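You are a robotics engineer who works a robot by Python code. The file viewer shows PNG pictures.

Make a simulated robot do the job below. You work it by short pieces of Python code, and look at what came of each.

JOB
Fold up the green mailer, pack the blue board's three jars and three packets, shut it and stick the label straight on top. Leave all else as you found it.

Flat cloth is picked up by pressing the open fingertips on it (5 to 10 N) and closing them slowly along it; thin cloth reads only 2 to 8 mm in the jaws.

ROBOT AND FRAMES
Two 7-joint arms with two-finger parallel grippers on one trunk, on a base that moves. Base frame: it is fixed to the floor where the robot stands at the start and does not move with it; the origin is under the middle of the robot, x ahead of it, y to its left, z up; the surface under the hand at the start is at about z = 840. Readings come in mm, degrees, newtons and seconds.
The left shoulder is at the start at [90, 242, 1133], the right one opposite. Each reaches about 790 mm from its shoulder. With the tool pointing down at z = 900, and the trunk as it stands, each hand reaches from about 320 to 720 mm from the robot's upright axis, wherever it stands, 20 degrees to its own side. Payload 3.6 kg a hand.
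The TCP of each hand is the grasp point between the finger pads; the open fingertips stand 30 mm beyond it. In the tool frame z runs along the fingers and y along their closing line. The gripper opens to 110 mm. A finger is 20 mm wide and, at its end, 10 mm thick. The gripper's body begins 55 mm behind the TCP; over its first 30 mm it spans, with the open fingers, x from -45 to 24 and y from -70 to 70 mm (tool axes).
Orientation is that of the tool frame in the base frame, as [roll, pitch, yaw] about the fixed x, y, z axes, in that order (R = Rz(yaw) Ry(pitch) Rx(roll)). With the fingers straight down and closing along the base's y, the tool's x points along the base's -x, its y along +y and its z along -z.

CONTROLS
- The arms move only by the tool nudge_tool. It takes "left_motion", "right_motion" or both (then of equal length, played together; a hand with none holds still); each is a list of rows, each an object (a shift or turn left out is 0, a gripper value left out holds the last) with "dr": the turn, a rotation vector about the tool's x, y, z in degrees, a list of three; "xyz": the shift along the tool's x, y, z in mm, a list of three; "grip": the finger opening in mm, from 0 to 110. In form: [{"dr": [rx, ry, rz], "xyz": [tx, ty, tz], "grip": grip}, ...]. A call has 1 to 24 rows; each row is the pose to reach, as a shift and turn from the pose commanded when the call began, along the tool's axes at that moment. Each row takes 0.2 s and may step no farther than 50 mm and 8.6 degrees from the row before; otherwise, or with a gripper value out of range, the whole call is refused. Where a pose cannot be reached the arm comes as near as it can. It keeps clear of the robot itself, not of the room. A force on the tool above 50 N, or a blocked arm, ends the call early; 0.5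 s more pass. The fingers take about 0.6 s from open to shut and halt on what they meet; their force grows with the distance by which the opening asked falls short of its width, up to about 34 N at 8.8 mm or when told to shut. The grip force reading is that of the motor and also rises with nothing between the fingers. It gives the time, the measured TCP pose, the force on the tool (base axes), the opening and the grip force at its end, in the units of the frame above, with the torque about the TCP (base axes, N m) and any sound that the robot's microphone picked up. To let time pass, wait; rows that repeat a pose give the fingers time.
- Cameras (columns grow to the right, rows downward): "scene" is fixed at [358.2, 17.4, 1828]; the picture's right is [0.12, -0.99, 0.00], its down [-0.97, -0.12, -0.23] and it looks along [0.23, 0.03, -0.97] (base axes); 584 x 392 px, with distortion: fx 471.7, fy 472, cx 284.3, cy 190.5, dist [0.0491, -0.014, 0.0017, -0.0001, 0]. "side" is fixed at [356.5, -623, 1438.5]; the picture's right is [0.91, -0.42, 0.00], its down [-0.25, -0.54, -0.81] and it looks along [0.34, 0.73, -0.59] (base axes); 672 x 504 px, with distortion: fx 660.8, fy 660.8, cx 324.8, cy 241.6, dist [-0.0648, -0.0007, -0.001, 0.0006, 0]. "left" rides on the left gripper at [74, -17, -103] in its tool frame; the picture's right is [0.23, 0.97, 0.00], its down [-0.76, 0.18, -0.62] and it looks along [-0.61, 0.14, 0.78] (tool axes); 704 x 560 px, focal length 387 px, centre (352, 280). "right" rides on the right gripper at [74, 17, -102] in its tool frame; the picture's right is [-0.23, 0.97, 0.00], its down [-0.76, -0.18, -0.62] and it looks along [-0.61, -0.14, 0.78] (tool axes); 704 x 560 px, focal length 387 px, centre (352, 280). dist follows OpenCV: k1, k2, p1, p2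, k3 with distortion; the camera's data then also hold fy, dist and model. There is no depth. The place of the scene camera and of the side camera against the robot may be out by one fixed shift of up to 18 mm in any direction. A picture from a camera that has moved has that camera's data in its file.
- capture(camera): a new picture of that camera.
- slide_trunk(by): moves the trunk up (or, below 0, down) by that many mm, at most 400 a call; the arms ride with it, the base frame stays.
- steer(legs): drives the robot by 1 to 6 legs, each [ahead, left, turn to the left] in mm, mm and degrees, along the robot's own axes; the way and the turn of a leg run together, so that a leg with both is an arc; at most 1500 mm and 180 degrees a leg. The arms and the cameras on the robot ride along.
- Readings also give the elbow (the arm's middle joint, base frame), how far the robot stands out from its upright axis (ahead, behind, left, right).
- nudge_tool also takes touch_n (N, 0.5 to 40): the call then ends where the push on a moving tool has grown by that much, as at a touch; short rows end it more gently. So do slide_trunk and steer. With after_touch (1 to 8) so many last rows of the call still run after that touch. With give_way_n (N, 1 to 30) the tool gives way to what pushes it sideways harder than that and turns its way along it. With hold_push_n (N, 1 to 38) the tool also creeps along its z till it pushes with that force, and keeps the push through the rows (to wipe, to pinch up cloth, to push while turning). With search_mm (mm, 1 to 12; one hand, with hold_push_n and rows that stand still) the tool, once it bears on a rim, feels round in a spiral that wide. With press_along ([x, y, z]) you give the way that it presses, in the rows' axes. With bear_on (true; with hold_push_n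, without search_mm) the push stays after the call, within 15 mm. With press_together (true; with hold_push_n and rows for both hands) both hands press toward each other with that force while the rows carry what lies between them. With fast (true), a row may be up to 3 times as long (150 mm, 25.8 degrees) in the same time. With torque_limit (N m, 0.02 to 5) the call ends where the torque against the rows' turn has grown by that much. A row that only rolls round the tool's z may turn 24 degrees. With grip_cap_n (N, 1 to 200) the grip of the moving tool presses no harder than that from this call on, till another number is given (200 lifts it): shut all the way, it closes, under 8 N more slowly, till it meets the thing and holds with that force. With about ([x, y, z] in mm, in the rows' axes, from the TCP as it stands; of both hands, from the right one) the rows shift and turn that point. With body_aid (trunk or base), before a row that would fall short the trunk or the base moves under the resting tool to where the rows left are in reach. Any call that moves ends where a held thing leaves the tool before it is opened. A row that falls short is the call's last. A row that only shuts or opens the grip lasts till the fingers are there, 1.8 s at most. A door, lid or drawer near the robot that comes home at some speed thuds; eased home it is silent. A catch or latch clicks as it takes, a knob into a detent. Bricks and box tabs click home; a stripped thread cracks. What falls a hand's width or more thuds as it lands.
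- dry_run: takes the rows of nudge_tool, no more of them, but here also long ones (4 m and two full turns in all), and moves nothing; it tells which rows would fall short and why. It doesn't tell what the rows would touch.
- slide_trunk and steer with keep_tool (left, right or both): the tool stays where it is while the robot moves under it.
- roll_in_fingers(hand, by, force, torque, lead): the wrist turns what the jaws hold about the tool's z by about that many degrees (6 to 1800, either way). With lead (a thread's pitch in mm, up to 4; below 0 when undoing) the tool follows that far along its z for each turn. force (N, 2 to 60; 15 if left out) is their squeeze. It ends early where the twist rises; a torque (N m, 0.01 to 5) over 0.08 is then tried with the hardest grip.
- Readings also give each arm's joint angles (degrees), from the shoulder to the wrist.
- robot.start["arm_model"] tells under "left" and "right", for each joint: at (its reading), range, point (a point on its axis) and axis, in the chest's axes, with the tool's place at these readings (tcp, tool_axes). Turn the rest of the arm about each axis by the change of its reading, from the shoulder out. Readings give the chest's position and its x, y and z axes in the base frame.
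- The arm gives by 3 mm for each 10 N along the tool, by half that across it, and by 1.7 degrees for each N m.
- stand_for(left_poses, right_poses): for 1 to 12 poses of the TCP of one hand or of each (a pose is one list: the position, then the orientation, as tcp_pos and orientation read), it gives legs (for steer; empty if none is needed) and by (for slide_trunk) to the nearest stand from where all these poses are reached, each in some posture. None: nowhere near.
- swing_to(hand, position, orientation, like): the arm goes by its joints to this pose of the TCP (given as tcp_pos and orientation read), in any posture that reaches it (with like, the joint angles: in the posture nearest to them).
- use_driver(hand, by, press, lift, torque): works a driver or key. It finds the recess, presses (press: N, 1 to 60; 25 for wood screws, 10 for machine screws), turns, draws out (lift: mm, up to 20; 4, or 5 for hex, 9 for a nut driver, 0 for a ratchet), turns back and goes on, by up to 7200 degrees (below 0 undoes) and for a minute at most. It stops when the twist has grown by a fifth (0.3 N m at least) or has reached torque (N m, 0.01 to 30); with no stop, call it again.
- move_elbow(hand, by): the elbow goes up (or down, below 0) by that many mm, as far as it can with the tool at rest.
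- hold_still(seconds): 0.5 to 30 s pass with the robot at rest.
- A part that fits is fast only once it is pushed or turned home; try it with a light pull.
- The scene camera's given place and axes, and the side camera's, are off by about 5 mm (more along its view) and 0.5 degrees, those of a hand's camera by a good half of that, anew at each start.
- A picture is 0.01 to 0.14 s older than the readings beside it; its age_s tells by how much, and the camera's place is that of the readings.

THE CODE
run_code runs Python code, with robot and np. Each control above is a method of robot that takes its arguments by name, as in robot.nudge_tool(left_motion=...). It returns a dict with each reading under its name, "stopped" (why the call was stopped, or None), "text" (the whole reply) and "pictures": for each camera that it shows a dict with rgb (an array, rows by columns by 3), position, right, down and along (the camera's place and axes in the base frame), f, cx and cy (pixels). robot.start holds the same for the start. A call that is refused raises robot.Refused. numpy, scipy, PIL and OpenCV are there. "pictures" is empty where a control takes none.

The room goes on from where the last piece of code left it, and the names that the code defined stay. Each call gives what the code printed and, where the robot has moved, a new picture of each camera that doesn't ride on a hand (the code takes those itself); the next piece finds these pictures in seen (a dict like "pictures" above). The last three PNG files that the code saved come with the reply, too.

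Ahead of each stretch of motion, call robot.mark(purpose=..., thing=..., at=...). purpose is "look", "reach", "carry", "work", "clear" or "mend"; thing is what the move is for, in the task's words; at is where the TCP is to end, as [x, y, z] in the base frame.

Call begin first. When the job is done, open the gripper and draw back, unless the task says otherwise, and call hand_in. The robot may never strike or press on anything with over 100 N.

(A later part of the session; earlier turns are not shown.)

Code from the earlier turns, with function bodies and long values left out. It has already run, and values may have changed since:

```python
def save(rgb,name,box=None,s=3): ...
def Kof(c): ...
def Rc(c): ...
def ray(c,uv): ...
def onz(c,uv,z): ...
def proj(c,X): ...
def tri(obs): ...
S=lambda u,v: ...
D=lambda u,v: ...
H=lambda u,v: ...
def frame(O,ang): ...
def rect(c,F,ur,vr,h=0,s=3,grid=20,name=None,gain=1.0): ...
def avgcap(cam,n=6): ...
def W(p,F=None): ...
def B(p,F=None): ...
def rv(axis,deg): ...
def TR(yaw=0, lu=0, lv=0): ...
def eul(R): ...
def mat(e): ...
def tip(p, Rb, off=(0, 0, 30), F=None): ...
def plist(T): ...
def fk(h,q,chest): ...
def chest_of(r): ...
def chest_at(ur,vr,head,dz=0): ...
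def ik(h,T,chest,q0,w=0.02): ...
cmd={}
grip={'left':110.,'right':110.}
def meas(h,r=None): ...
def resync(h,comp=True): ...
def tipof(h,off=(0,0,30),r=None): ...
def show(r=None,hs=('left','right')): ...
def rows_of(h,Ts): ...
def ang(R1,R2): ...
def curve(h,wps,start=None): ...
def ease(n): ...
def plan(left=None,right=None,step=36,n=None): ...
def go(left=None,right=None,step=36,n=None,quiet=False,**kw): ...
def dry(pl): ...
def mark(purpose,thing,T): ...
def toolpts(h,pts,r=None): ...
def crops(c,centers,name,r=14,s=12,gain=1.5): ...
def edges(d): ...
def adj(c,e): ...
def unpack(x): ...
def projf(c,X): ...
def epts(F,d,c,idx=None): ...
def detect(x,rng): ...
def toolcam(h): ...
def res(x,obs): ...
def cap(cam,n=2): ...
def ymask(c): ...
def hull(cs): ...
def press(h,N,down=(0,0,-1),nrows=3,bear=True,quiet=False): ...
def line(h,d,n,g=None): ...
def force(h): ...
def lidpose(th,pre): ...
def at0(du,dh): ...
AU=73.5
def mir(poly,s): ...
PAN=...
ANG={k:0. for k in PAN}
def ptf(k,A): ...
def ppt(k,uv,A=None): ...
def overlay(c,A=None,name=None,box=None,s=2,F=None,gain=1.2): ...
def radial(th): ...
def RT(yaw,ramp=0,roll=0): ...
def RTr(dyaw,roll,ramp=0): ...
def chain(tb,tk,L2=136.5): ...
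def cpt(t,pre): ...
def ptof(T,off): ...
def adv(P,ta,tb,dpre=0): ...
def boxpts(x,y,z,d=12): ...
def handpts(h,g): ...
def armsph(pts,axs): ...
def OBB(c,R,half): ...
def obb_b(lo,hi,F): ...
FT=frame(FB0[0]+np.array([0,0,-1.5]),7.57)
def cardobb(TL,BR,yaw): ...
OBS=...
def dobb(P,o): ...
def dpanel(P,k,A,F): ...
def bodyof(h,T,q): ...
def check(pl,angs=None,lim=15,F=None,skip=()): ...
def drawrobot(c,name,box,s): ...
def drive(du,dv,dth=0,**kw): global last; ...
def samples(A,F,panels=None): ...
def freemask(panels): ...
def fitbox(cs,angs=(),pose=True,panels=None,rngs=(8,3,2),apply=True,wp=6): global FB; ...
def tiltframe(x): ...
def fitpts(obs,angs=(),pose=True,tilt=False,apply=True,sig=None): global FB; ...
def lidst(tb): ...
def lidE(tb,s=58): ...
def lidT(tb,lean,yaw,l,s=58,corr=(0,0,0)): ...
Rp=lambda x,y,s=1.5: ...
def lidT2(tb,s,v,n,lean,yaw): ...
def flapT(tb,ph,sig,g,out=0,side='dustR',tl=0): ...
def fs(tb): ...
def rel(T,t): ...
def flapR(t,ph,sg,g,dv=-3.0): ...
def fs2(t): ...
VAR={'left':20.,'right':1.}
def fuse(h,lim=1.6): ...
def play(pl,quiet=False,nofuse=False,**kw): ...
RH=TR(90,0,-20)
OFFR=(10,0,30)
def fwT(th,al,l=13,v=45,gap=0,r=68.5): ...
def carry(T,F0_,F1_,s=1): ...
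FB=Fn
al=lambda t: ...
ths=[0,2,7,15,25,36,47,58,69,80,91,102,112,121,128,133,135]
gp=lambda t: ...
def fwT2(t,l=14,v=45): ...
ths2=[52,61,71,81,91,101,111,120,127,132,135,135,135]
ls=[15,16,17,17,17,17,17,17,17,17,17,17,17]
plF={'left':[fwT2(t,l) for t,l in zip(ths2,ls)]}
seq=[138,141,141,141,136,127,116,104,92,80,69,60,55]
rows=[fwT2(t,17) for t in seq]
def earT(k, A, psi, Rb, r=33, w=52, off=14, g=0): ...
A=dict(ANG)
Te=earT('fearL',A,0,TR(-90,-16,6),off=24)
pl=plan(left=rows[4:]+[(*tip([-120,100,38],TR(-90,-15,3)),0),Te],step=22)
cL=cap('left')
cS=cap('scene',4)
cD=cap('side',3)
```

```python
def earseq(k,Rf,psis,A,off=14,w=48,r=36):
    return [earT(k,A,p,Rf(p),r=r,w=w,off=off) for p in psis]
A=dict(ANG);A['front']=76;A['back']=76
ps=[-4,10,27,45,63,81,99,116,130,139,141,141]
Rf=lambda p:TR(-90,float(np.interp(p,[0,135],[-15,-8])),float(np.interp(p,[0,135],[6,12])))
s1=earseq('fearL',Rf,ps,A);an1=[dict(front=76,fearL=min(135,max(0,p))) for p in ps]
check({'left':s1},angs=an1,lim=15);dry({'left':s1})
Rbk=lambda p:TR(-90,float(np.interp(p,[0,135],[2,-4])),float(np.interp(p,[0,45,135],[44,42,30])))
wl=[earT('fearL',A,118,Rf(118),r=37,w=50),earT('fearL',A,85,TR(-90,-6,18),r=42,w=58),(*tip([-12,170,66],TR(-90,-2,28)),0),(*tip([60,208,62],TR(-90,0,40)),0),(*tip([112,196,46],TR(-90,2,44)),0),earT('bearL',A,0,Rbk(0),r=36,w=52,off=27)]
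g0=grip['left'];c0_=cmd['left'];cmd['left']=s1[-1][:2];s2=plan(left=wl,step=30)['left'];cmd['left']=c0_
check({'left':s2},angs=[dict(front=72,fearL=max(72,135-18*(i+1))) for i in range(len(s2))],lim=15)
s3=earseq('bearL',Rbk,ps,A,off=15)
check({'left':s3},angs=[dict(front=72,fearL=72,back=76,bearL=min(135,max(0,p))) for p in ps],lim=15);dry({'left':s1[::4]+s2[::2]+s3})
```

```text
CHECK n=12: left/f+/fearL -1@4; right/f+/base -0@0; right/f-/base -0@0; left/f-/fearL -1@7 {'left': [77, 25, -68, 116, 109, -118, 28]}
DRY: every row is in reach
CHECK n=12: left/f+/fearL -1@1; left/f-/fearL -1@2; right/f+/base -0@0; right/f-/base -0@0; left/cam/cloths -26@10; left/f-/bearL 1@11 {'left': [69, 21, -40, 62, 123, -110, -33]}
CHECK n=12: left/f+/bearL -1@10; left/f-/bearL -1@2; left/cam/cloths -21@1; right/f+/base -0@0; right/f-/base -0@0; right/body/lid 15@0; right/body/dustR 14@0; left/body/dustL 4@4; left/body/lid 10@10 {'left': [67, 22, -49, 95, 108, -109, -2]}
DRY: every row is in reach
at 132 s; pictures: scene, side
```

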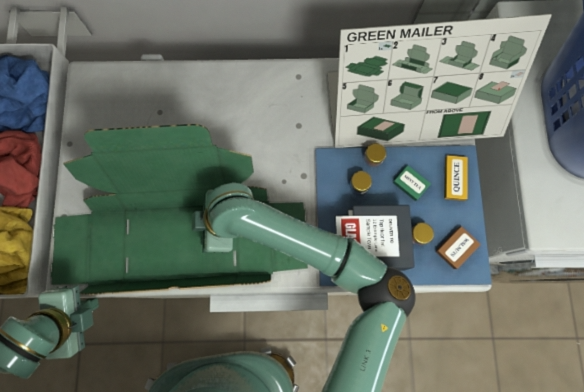

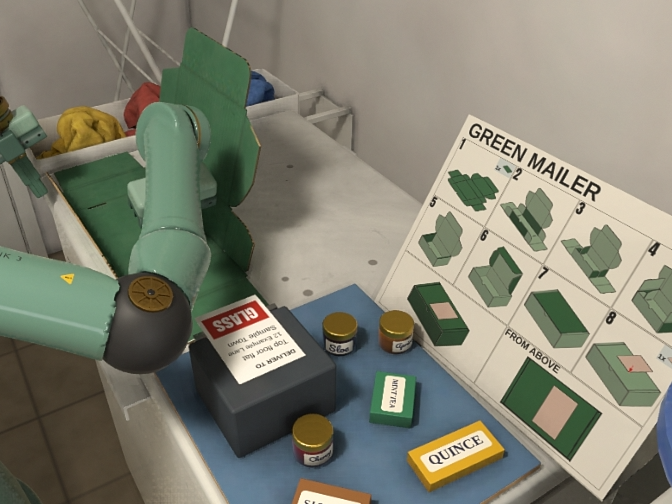

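```python
Rbk=lambda p:TR(-15,float(np.interp(p,[0,40,135],[0,-6,-12])),float(np.interp(p,[0,45,135],[44,44,32])))
wl=[earT('fearL',A,118,Rf(118),r=37,w=50),earT('fearL',A,85,TR(-80,-6,16),r=42,w=58),(*tip([-12,170,70],TR(-58,-2,24)),0),(*tip([58,204,70],TR(-30,0,36)),0),(*tip([112,198,50],TR(-18,0,43)),0),earT('bearL',A,0,Rbk(0),r=36,w=52,off=28)]
cmd['left']=s1[-1][:2];s2=plan(left=wl,step=30)['left'];cmd['left']=c0_
check({'left':s2},angs=[dict(front=72,fearL=max(72,135-18*(i+1))) for i in range(len(s2))],lim=15)
s3=earseq('bearL',Rbk,ps,A,off=15)
check({'left':s3},angs=[dict(front=72,fearL=72,back=76,bearL=min(135,max(0,p))) for p in ps],lim=15);dry({'left':s1[::4]+s2[::2]+s3})
```

```text
CHECK n=19: left/f+/fearL -1@3; left/f-/fearL -1@0; right/f+/base -0@0; right/f-/base -0@0; left/body/cloths -3@16; left/f-/bearL 5@18; left/f+/bearL 11@18 {'left': [73, 27, -53, 65, 128, -97, 37]}
CHECK n=12: left/f+/bearL 3@10; left/f-/bearL -1@1; left/body/cloths 14@1; left/body/dustL 10@0; right/f+/base -0@0; right/f-/base -0@0; right/body/lid 15@0; right/body/dustR 14@0 {'left': [69, 29, -57, 103, 99, -91, 72]}
DRY: every row is in reach
at 132 s; pictures: scene, side
```

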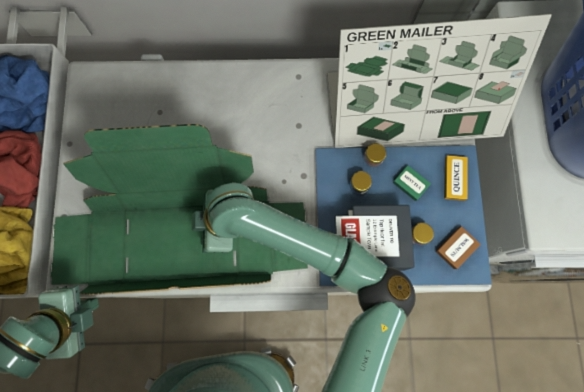

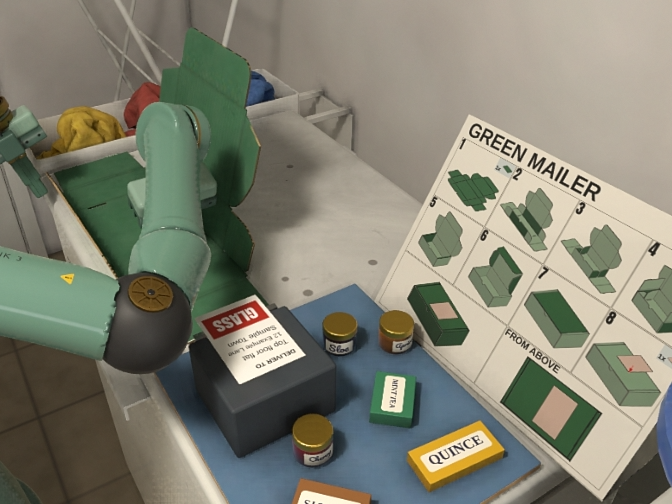

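```python
mark('work','left front ear of the mailer',s1[-1])
play({'left':s1},nofuse=True)
ANG.update(fearL=135,front=76);cL=cap('left');overlay(cL,name='a.png',s=1.5)
wl=[earT('fearL',A,118,Rf(118),r=37,w=50),earT('fearL',A,85,TR(-80,-6,16),r=42,w=58),(*tip([-12,166,72],TR(-58,-2,24)),0),(*tip([58,188,80],TR(-30,0,36)),0),(*tip([114,184,70],TR(-18,0,42)),0),earT('bearL',A,0,Rbk(0),r=37,w=52,off=28)]
s2=plan(left=wl,step=30)['left']
check({'left':s2},angs=[dict(front=72,fearL=max(72,135-18*(i+1))) for i in range(len(s2))],lim=15)
```

```text
t 134.8 stopped: None
   left tip [-41.6  86.4  44.1] z [0.14, -0.21, -0.97] F [-0.5  0.4  0.9] w 0.0 gf 24.5 q [78, 26, -68, 116, 109, -117, 28] dcmd [ 0.7  1.9 -1.6]
   right tip [ 21.2 -53.6   4.8] z [0.02, 0.35, -0.94] F [-1.2  0.1 26. ] w 40.3 gf 0.1 q [72, 39, -65, 106, 108, -99, 7] dcmd [-1.5 -0.7  7.2]
   >> left joints allow a turn about the tool's z of: [220.0, -150.0] | stops so far: 1, the hardest at 76 N
CHECK n=19: left/f+/fearL -1@2; left/f-/fearL -1@2; right/f+/base -0@0; right/f-/base -0@0; left/f+/bearL 11@18; left/f-/bearL 5@18; left/body/cloths 8@17 {'left': [74, 27, -55, 65, 128, -96, 37]}
at 135 s; pictures: scene, side, a.png
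```

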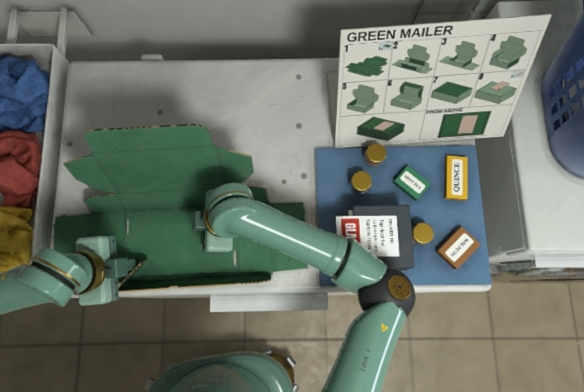

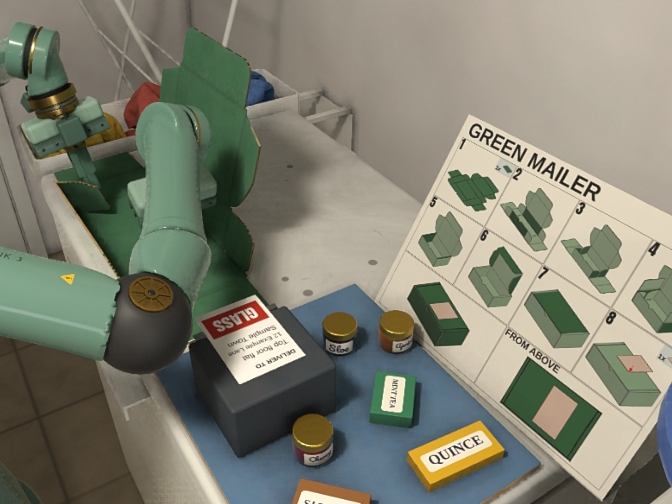

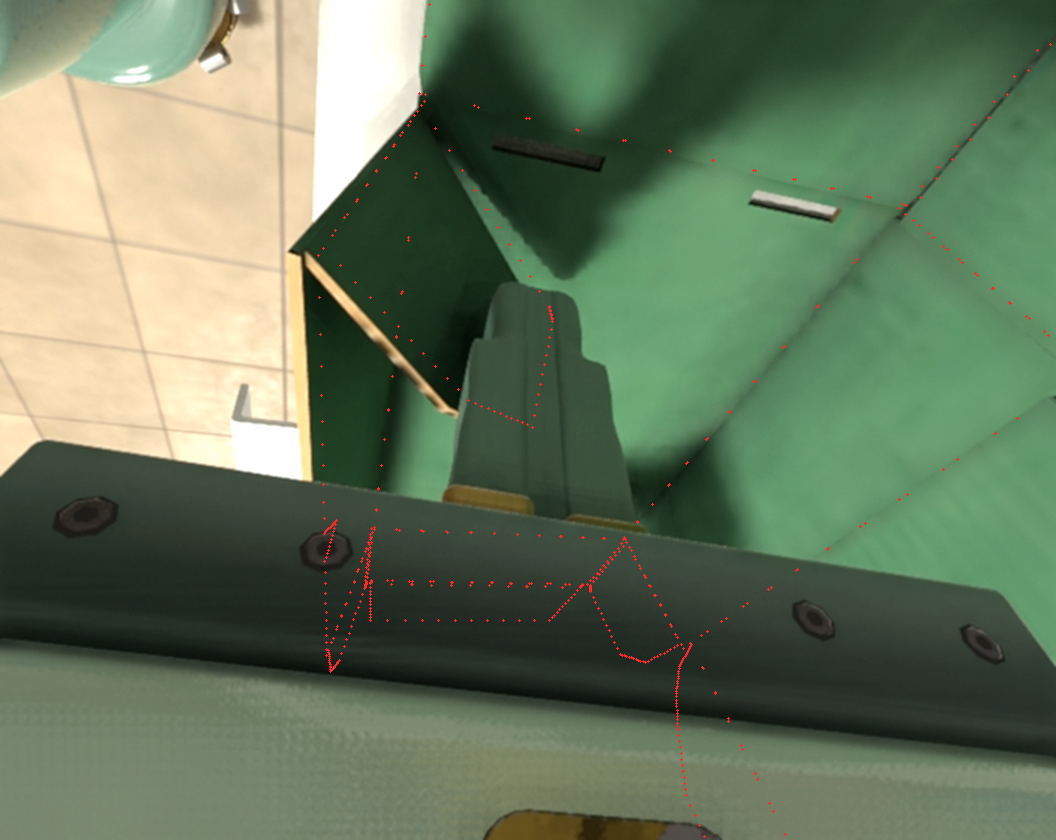

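```python
mark('reach','left back ear of the mailer',s2[-1])
play({'left':s2})
ANG.update(fearL=72,front=71);cL=cap('left');cS=cap('scene',4);cD=cap('side',3);overlay(cL,name='a.png',s=1.5);overlay(cS,name='b.png',box=(30,90,350,350),s=3.5);
```

```text
t 139.1 stopped: None
   left tip [110.4 165.8  28.7] z [-0.0, -0.69, -0.72] F [-0.2  0.1 -0.5] w 0.0 gf 24.1 q [74, 28, -55, 65, 129, -96, 36] dcmd [ 0.8  0.8 -1.2]
   right tip [ 21.2 -53.5   4.8] z [0.02, 0.35, -0.94] F [-3.2 -0.5 27.3] w 40.3 gf 0.0 q [72, 39, -65, 106, 108, -99, 7] dcmd [-1.5 -0.7  7.2]
   >> left joints allow a turn about the tool's z of: [220.0, -160.0] | stops so far: 1, the hardest at 76 N
at 139 s; pictures: scene, side, a.png, b.png
```

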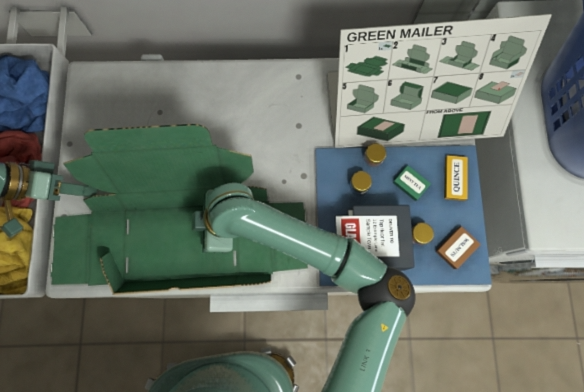

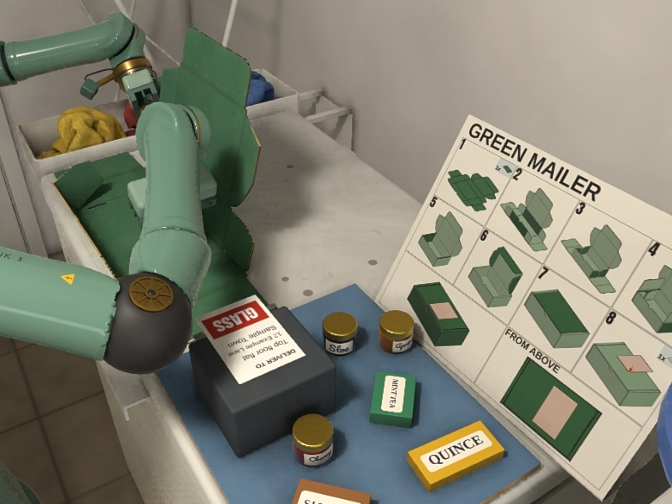

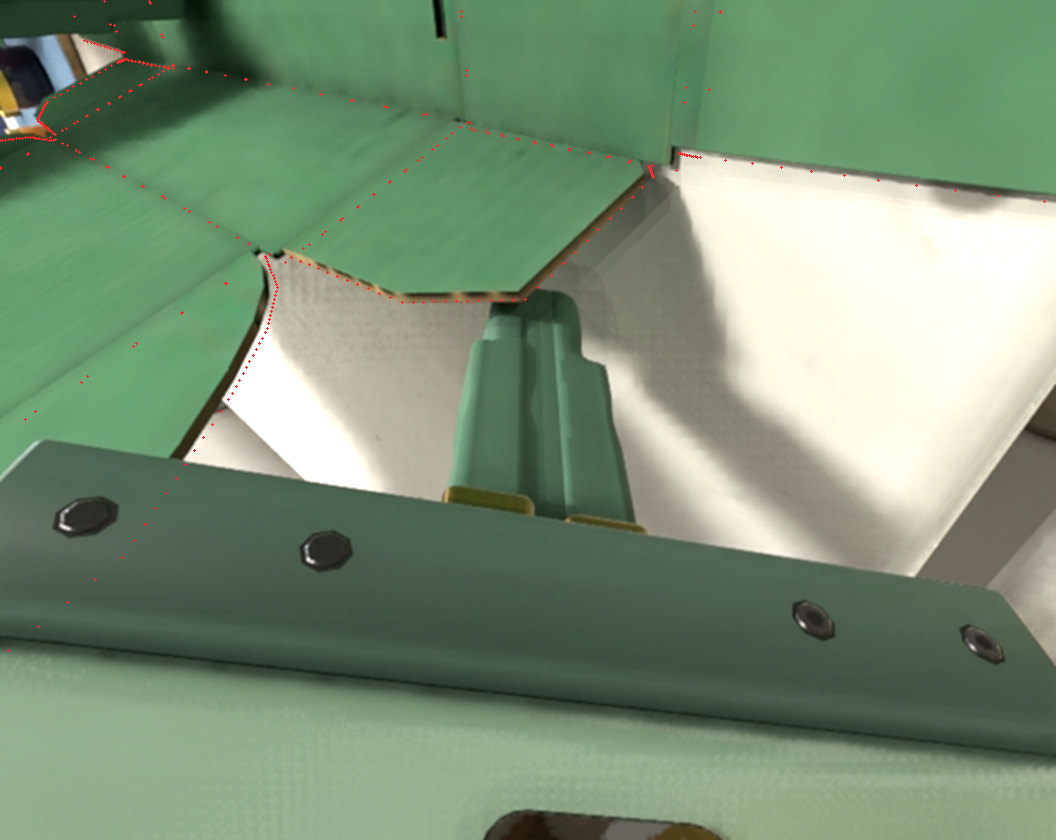

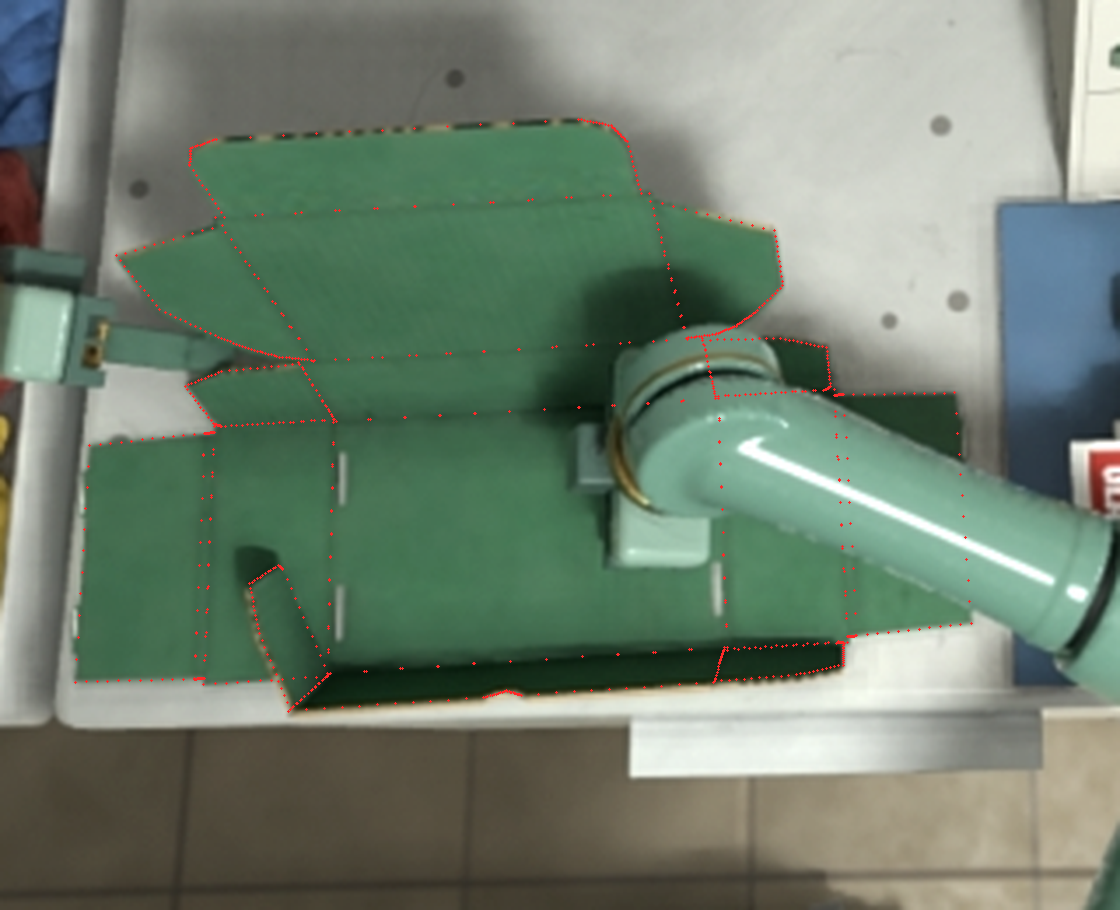

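```python
A=dict(ANG);A['back']=74
ps=[-8,6,23,41,59,77,95,112,127,137,142,142]
s3=[earT('bearL',A,p,Rbk(p),r=35,w=47,off=float(np.interp(p,[0,60,135],[15,11,11]))) for p in ps]
check({'left':s3},angs=[dict(back=75,bearL=min(135,max(0,p))) for p in ps],lim=15)
mark('work','left back ear of the mailer',s3[-1])
play({'left':s3},nofuse=True)
ANG.update(bearL=135);cL=cap('left');cS=cap('scene',4);overlay(cL,name='a.png',s=1.5);overlay(cS,name='b.png',box=(30,90,350,350),s=3.5);
```

```text
CHECK n=12: left/f+/bearL -0@10; left/f-/bearL -1@10; left/body/cloths 13@0; left/body/dustL 9@0; right/f+/base -0@0; right/f-/base -0@0; right/body/dustR 15@0 {'left': [73, 30, -63, 101, 99, -86, 71]}
t 141.7 stopped: None
   left tip [47.3 83.1 42.5] z [0.21, -0.52, -0.83] F [-0.2  0.7  0.3] w 0.0 gf 24.4 q [73, 30, -62, 101, 99, -86, 71] dcmd [ 0.3  0.3 -2.3]
   right tip [ 21.2 -53.5   4.8] z [0.02, 0.35, -0.94] F [-2.4  1.  27.3] w 40.3 gf 0.1 q [72, 39, -65, 106, 108, -99, 7] dcmd [-1.5 -0.7  7.2]
   >> left joints allow a turn about the tool's z of: [240.0, -100.0] | stops so far: 1, the hardest at 76 N
at 142 s; pictures: scene, side, a.png, b.png
```

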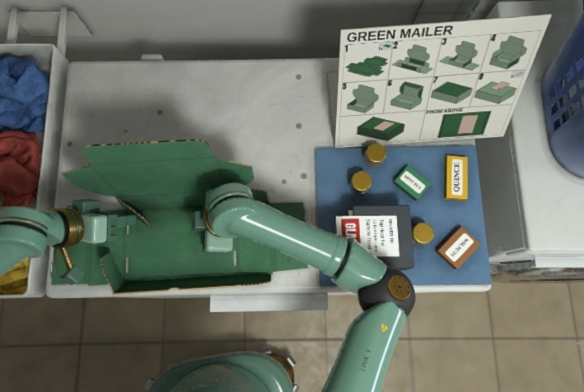

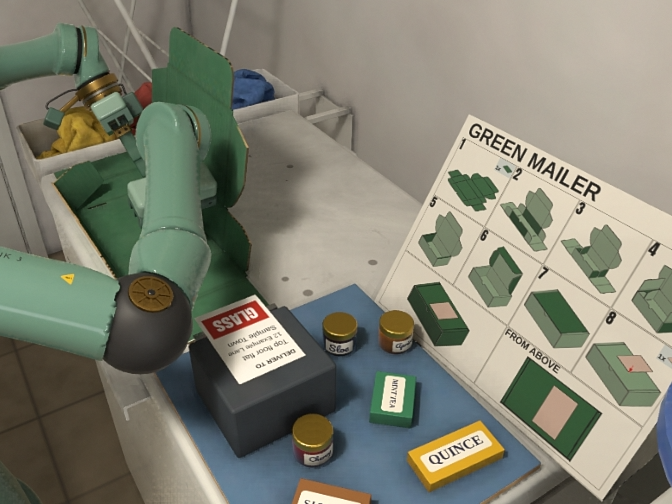

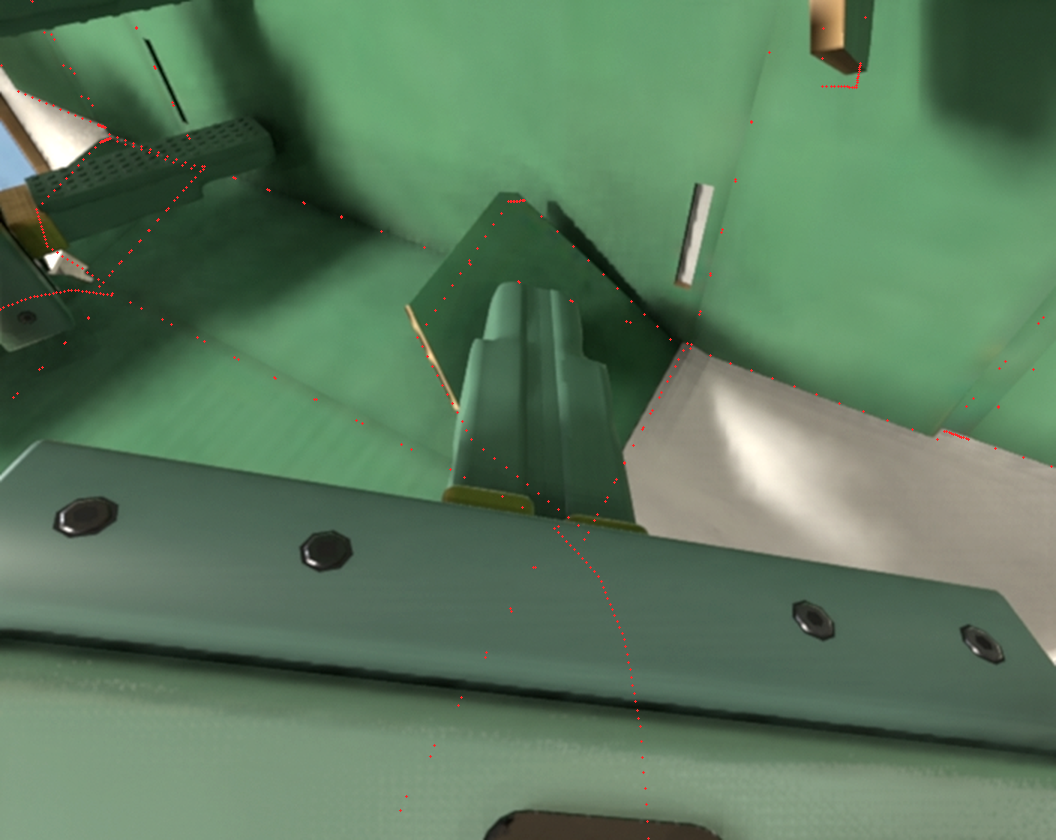

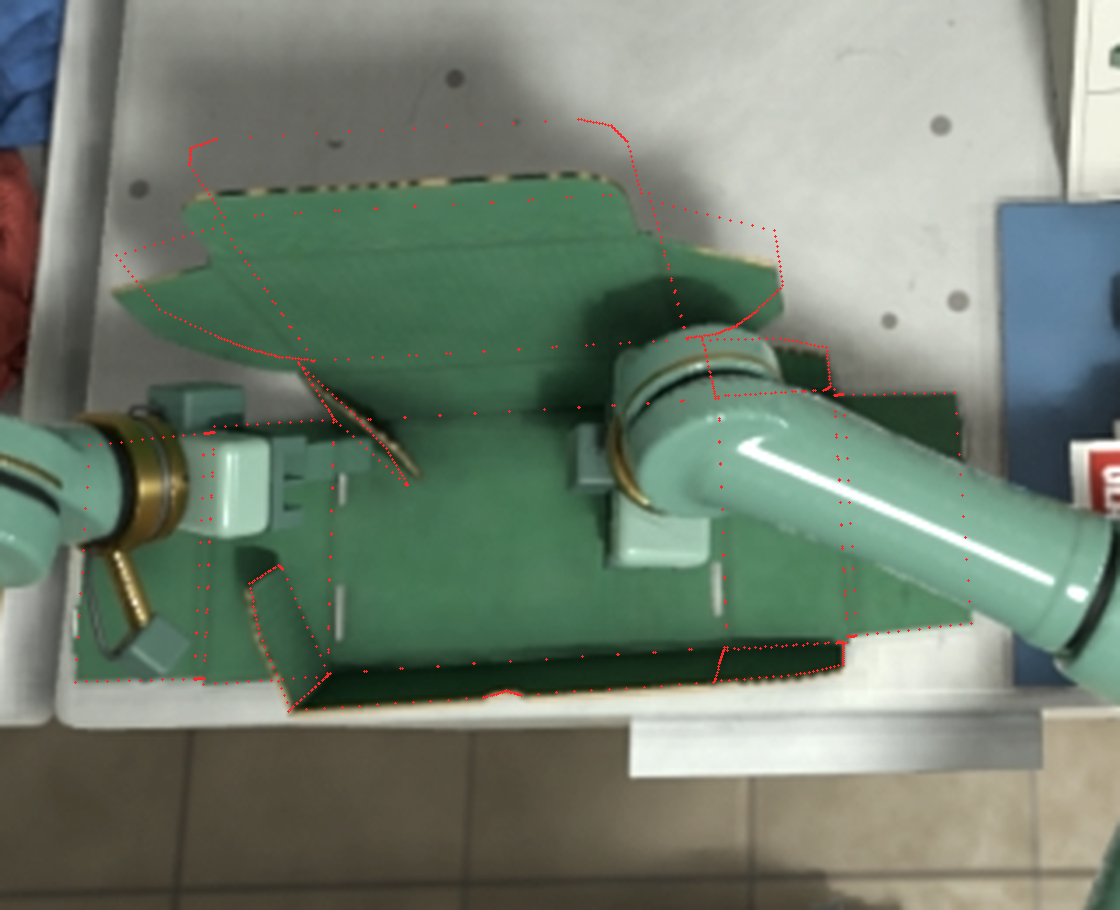

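```python
def wallT(th,v,g,r=24,lv=8,out=0):
    t=np.radians(th);e=np.array([-np.cos(t),0,np.sin(t)]);Rb=rv([0,1,0],th-90)@TR(-90,0,lv)
    return (*tip(np.array([-AU,v,1.2])+r*e-Rb[:,2]*out,Rb),g)
ANG['back']=73
wl=[earT('bearL',A,118,Rbk(118),r=36,w=48,off=12),earT('bearL',A,88,TR(-25,-12,32),r=42,w=54,off=16),(*tip([8,140,92],TR(-45,-12,22)),10),(*tip([-70,85,108],TR(-78,-16,12)),28),wallT(71,48,32,out=58),wallT(71,48,32)]
pl=plan(left=wl,step=28);n=len(pl['left'])
check(pl,angs=[dict(bearL=max(72,135-20*(i+1))) for i in range(n)],lim=15);dry(pl)
mark('reach','front wall of the mailer',wl[-1]);play(pl)
ANG.update(bearL=72);cL=cap('left');cS=cap('scene',4);cD=cap('side',3);fitbox([cS,cD,cL],angs=('front','back'),rngs=(8,4,2));overlay(cL,name='a.png',s=1.5);overlay(cS,name='b.png',box=(30,90,350,350),s=3.5);
```

```text
CHECK n=23: left/f+/bearL -1@2; left/f-/bearL -1@1; right/f+/base -0@0; right/f-/base -0@0; left/f+/front 15@20; left/f-/table 14@22 {'left': [82, 19, -83, 126, 95, -117, 44]}
DRY: every row is in reach
t 146.7 stopped: None
   left tip [-81.6  46.   22.5] z [0.33, -0.14, -0.93] F [ 0.   0.  -0.9] w 31.8 gf 0.1 q [82, 19, -83, 126, 94, -117, 44] dcmd [-0.4 -1.9 -1.5]
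   right tip [ 21.3 -53.5   4.8] z [0.02, 0.35, -0.94] F [-1.3  0.9 26.9] w 40.3 gf 0.0 q [72, 39, -65, 106, 108, -99, 7] dcmd [-1.4 -0.7  7.2]
   >> left joints allow a turn about the tool's z of: [220.0, -120.0] | stops so far: 1, the hardest at 76 N
fit [137, 113, 1] d [ 0.  -0.1  0.1] centre [-51.3   0.2] yaw 2.65 {'front': np.float64(70.6), 'back': np.float64(72.2)} rms 0.65
at 147 s; pictures: scene, side, a.png, b.png
```

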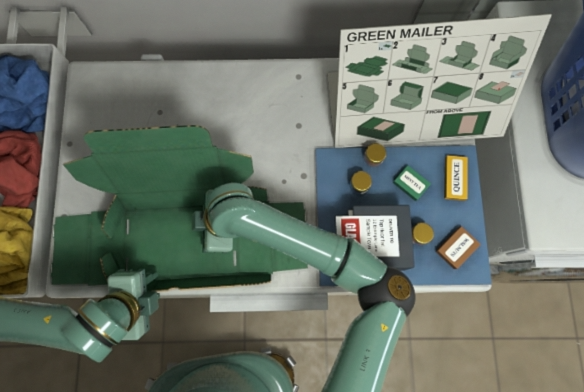

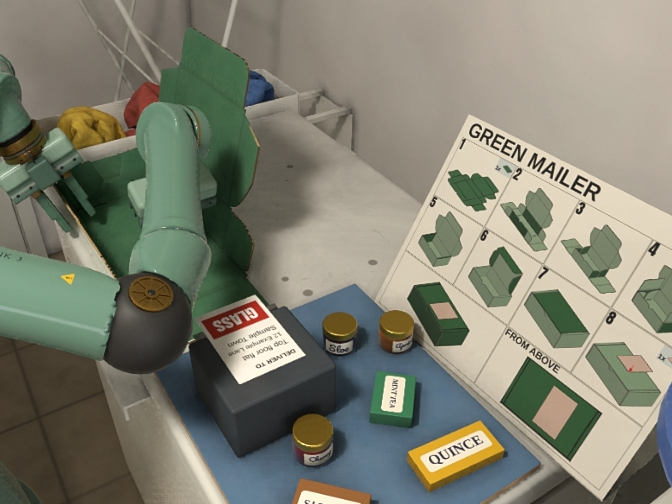

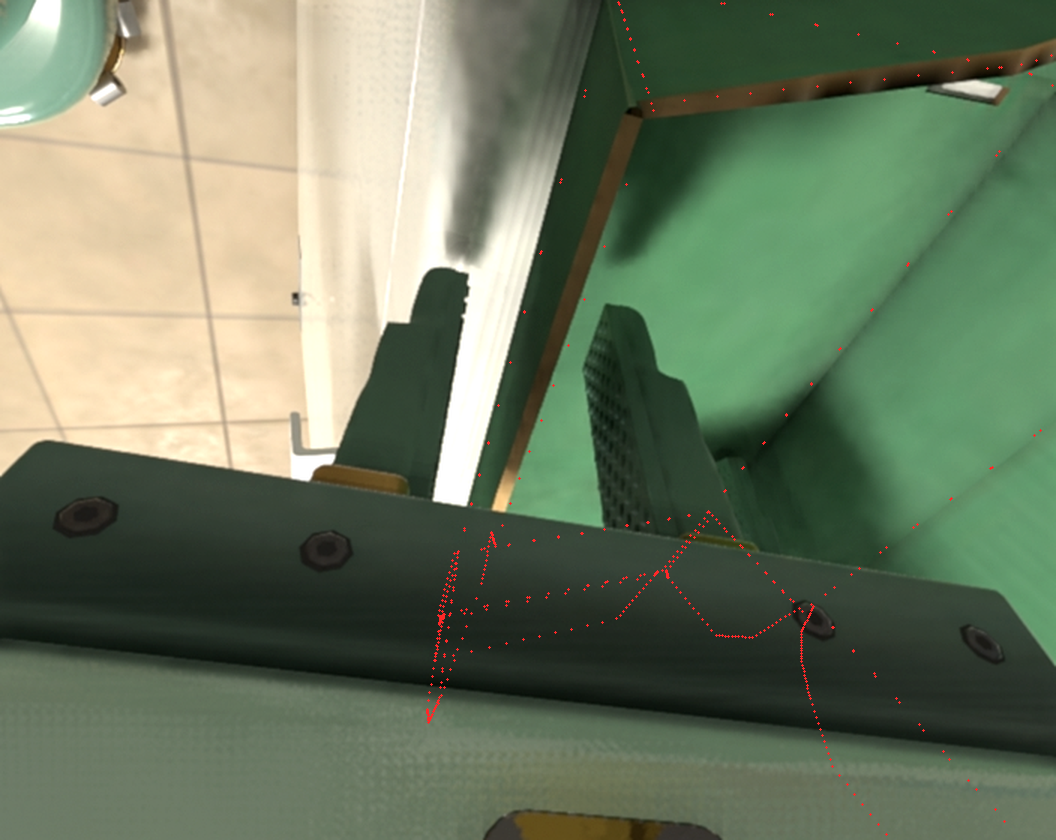

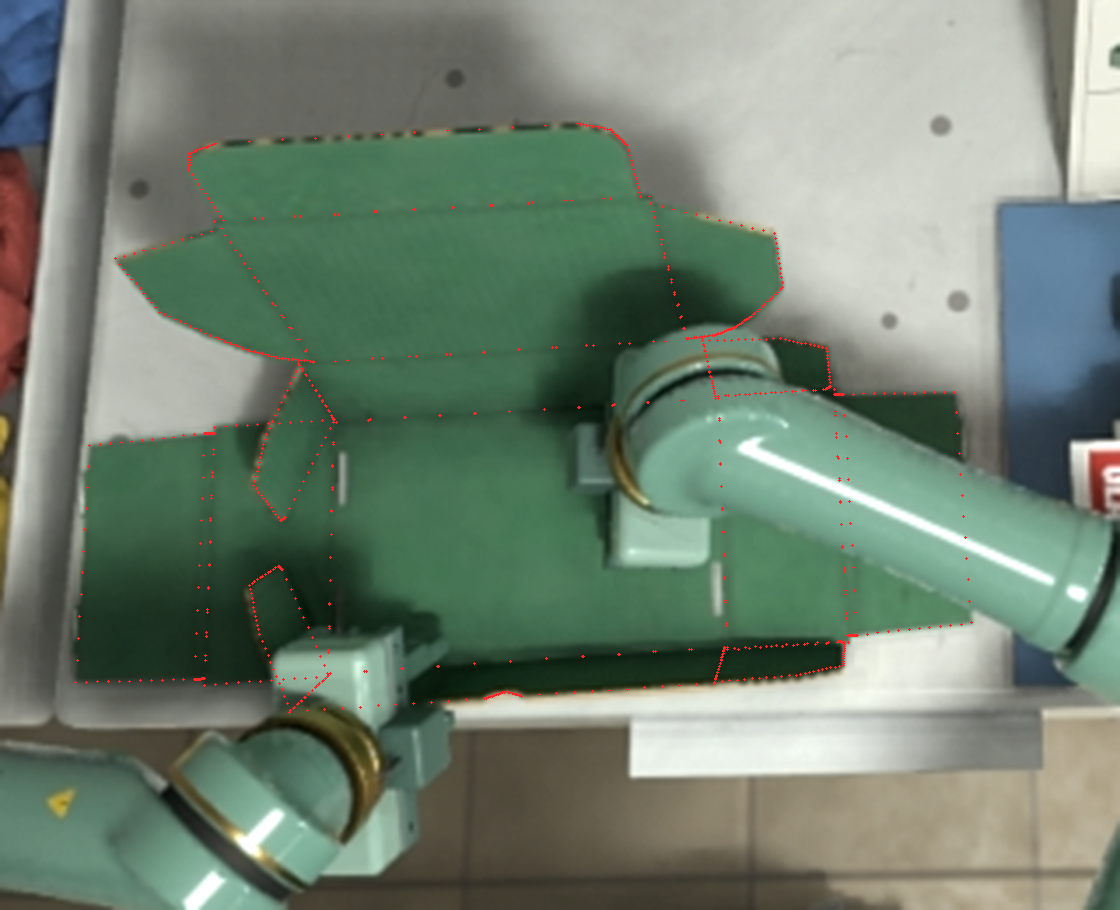

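```python
mark('work','front wall of the mailer (hold it upright)',wallT(87,48,0))
def sh(T,d): return (T[0]+FB[1]@np.array(d,float),)+tuple(T[1:])
play({'left':[sh(wallT(t,48,g),[-1,0,0]) for t,g in [(72,14),(74,0),(77,0),(81,0),(85,0),(87,0),(87,0)]]},grip_cap_n=200,nofuse=True)
ANG['front']=87
resync('right');VAR['right']=20
A=dict(ANG);A['back']=74
ps=[-6,9,27,45,63,81,99,116,130,138,140]
Rf=lambda p:TR(90,float(np.interp(p,[0,135],[-3,0])),float(np.interp(p,[0,135],[-6,-16])))
wr=[(*tip([20,-62,20],RH,OFFR),36),(*tip([-10,-120,85],TR(90,0,-14)),15),(*tip([-85,-168,92],TR(90,-3,-7)),0),(*tip([-103,-165,62],Rf(0)),0),earT('fearR',A,0,Rf(0),r=36,w=50,off=27)]
pl=plan(right=wr,step=34);check(pl,lim=15);dry(pl)
s1=[earT('fearR',A,p,Rf(p),r=36,w=48,off=14) for p in ps]
check({'right':s1},angs=[dict(fearR=min(135,max(0,p))) for p in ps],lim=15);dry({'right':pl['right'][::2]+s1})
```

```text
t 148.3 stopped: None
   left tip [-73.8  47.4  23.6] z [0.05, -0.14, -0.99] F [ 1.1 -1.3 -3.1] w 2.6 gf 34.2 q [83, 18, -78, 113, 112, -115, 34] dcmd [ 1.9 -0.7 -1.5]
   right tip [ 21.1 -53.5   4.8] z [0.02, 0.35, -0.94] F [-2.7 -0.  27.6] w 40.3 gf 0.1 q [72, 40, -65, 106, 108, -99, 7] dcmd [-1.5 -0.7  7.2]
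   >> left joints allow a turn about the tool's z of: [230.0, -150.0] | stops so far: 1, the hardest at 76 N
CHECK n=10: right/f+/table 4@0; right/f+/base 3@0; right/f-/table 4@0; right/f-/base 3@0; right/f-/fearR 8@9 {'right': [79, 61, -72, 139, 116, -110, 26]}
DRY: every row is in reach
CHECK n=11: left/f+/front 2@0; left/f-/front 0@0; right/f-/fearR -1@3; right/f+/fearR -1@9 {'right': [77, 47, -67, 120, 116, -105, 17]}
DRY: every row is in reach
at 148 s; pictures: scene, side
```

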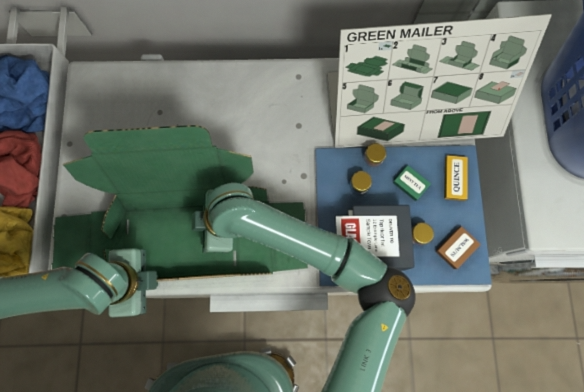

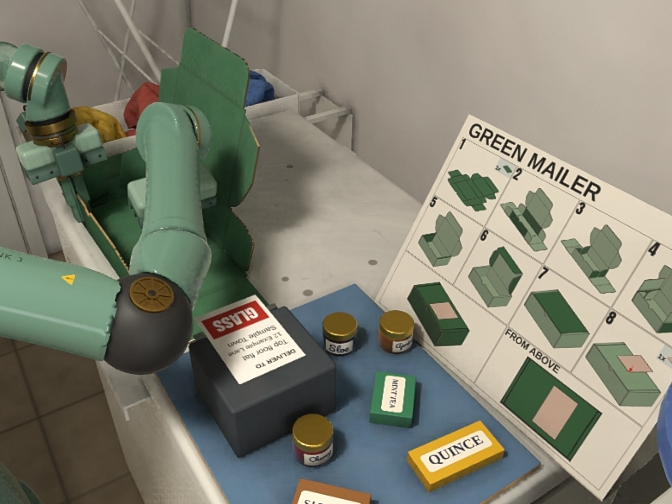

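```python
press('left',10,nrows=2,quiet=True)
mark('reach','right front ear of the mailer',wr[-1])
play({'right':pl['right'][:3]},quiet=True);show(hs=('right',))
pl2=plan(right=wr[2:],step=30) ;pl2['right']=pl2['right']
play(pl2)
cR=cap('right');overlay(cR,name='a.png',s=1.5);
```

```text
t 150.2 stopped: None
   right tip [  9.7 -76.4  52.4] z [0.0, 0.29, -0.96] F [-0.1 -0.6 -0.5] w 28.4 gf 0.1 q [81, 43, -67, 110, 118, -106, 12] dcmd [-0.1 -0.1 -0.4]
   >> right joints allow a turn about the tool's z of: [170.0, -210.0] | stops so far: 1, the hardest at 76 N
t 152.5 stopped: None
   left tip [-73.4  47.2  23.5] z [0.05, -0.14, -0.99] F [-2.5 -0.   9.2] w 2.6 gf 33.7 q [83, 18, -78, 113, 112, -115, 34] dcmd [0.3 0.2 4.3]
   right tip [-101.8 -163.2   37. ] z [0.05, 0.11, -0.99] F [-0.2 -0.6 -0.3] w 0.2 gf 0.3 q [80, 62, -72, 139, 116, -110, 26] dcmd [ 0.6 -0.2  1.7]
   >> right joints allow a turn about the tool's z of: [150.0, -230.0] | stops so far: 1, the hardest at 76 N
at 153 s; pictures: scene, side, a.png
```

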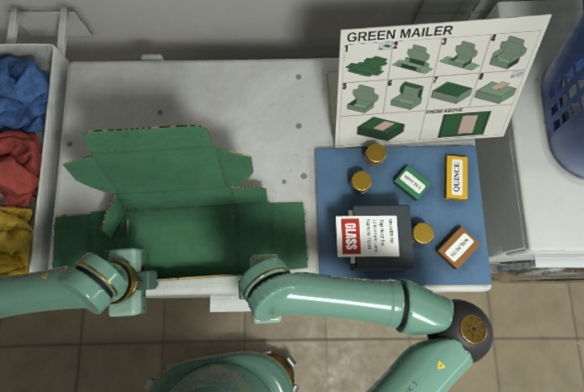

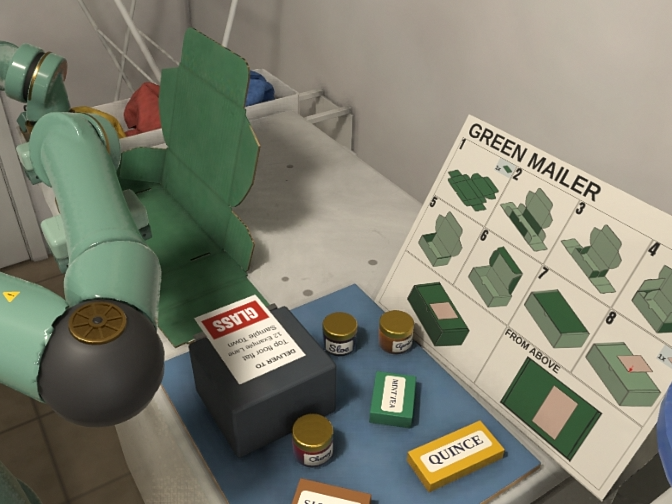

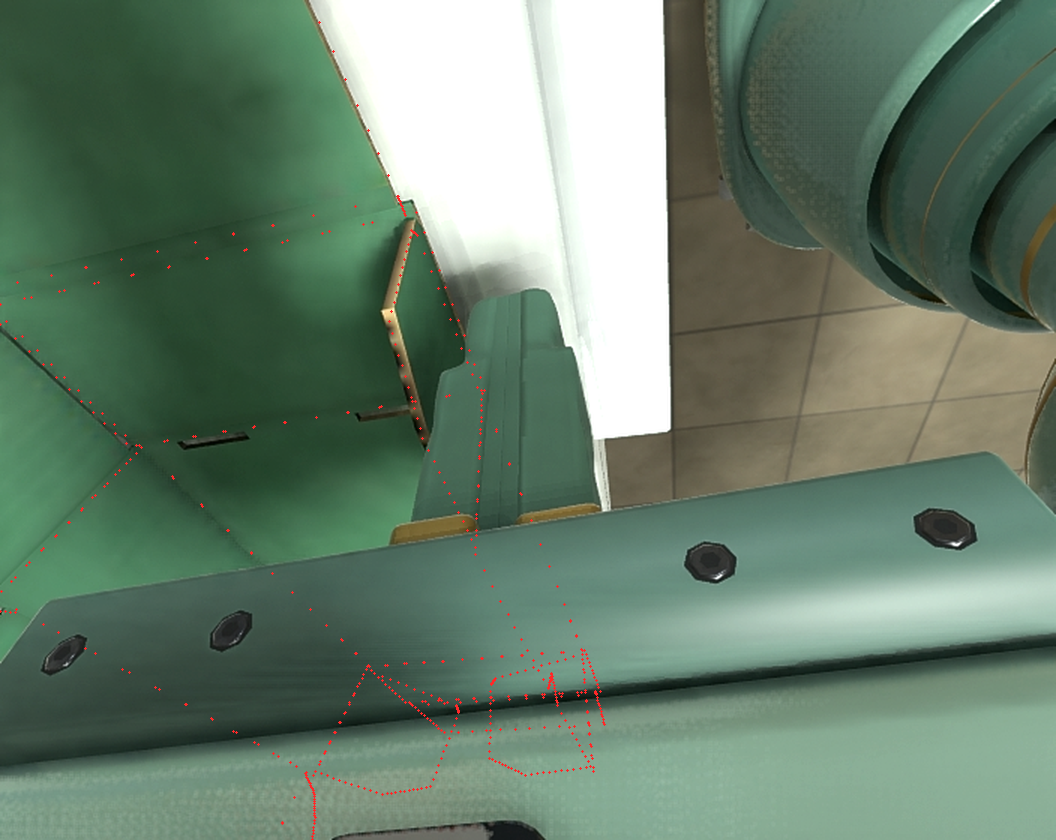

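```python
print(PAN)
print({k:(np.round(B(v[0],FT)).tolist(),np.round(v[2]).tolist()) for k,v in OBS.items()})
```

```text
{'base': (None, None, None, [(-73.5, -114.5), (73.5, -114.5), (73.5, 114.5), (-73.5, 114.5)]), 'front': ('base', (-73.5, 0), (0, 1, 0), [(-73.5, -113), (-142, -113), (-142, -10), (-132, 0), (-142, 10), (-142, 113), (-73.5, 113)]), 'back': ('base', (73.5, 0), (0, -1, 0), [(73.5, -113), (142, -113), (142, 113), (73.5, 113)]), 'lid': ('back', (142, 0), (0, -1, 0), [(142, -104.5), (287.5, -104.5), (287.5, 104.5), (142, 104.5)]), 'tuck': ('lid', (287.5, 0), (0, -1, 0), [(287.5, -100.3), (330, -100.3), (343, -95), (349, -81), (349, 81), (343, 95), (330, 100.3), (287.5, 100.3)]), 'fearL': ('front', (0, 113), (1, 0, 0), [(-76.5, 113), (-139.8, 113), (-137, 157), (-124, 182.3), (-80, 182.3), (-76.5, 179)]), 'bearL': ('back', (0, 113), (1, 0, 0), [(76.5, 113), (139.8, 113), (137, 157), (124, 182.3), (80, 182.3), (76.5, 179)]), 'dustL': ('lid', (0, 104), (1, 0, 0), [(143, 104), (280.7, 104), (259.2, 163.6), (206, 163.6), (176, 146), (160, 134), (149, 121)]), 'outL': ('base', (0, 114.5), (1, 0, 0), [(-75, 114.5), (75, 114.5), (75, 184.3), (-75, 184.3)]), 'spL': ('outL', (0, 184.3), (1, 0, 0), [(-71.5, 184.3), (71.5, 184.3), (71.5, 189.8), (-71.5, 189.8)]), 'inL': ('spL', (0, 189.8), (1, 0, 0), [(-71.4, 189.8), (71.4, 189.8), (68.5, 256.5), (-68.5, 256.5)]), 'fearR': ('front', (0, -113), (-1, 0, 0), [(-76.5, -113), (-139.8, -113), (-137, -157), (-124, -182.3), (-80, -182.3), (-76.5, -179)]), 'bearR': ('back', (0, -113), (-1, 0, 0), [(76.5, -113), (139.8, -113), (137, -157), (124, -182.3), (80, -182.3), (76.5, -179)]), 'dustR': ('lid', (0, -104), (-1, 0, 0), [(143, -104), (280.7, -104), (259.2, -163.6), (206, -163.6), (176, -146), (160, -134), (149, -121)]), 'outR':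 ('base', (0, -114.5), (-1, 0, 0), [(-75, -114.5), (75, -114.5), (75, -184.3), (-75, -184.3)]), 'spR': ('outR', (0, -184.3), (-1, 0, 0), [(-71.5, -184.3), (71.5, -184.3), (71.5, -189.8), (-71.5, -189.8)]), 'inR': ('spR', (0, -189.8), (-1, 0, 0), [(-71.4, -189.8), (71.4, -189.8), (68.5, -256.5), (-68.5, -256.5)])}
{'table': ([100.0, -183.0, -400.0], [258.0, 449.0, 400.0]), 'handle': ([-174.0, -178.0, -34.0], [18.0, 120.0, 16.0]), 'board': ([1.0, -458.0, 2.0], [146.0, 174.0, 2.0]), 'stand': ([-52.0, -394.0, 43.0], [64.0, 60.0, 43.0]), 'label': ([-56.0, -369.0, 84.0], [39.0, 58.0, 4.0]), 'basket': ([121.0, 380.0, -41.0], [279.0, 100.0, 59.0]), 'cloths': ([120.0, 378.0, 38.0], [260.0, 72.0, 38.0]), 'card': ([226.0, -500.0, 123.0], [6.0, 181.0, 136.0]), 'wall': ([485.0, 150.0, 50.0], [15.0, 1050.0, 850.0]), 'sloe': ([58.0, -367.0, 25.0], [22.0, 22.0, 25.0]), 'apricot': ([117.0, -399.0, 25.0], [22.0, 22.0, 25.0]), 'cherry': ([-48.0, -482.0, 25.0], [22.0, 22.0, 25.0])}
at 153 s; pictures: none, as the robot has not moved
```

```python
c=cap('scene');d=cap('side')
overlay(c,name='a.png',s=2);overlay(d,name='b.png',s=2)
show()
```

```text
t 152.5 stopped: None
   left tip [-73.4  47.2  23.5] z [0.05, -0.14, -0.99] F [-2.5 -0.   9.2] w 2.6 gf 33.7 q [83, 18, -78, 113, 112, -115, 34] dcmd [0.3 0.2 4.3]
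   right tip [-101.8 -163.2   37. ] z [0.05, 0.11, -0.99] F [-0.2 -0.6 -0.3] w 0.2 gf 0.3 q [80, 62, -72, 139, 116, -110, 26] dcmd [ 0.3 -0.1  0.8]
   >> right joints allow a turn about the tool's z of: [150.0, -230.0] | stops so far: 1, the hardest at 76 N
at 153 s; pictures: a.png, b.png
```

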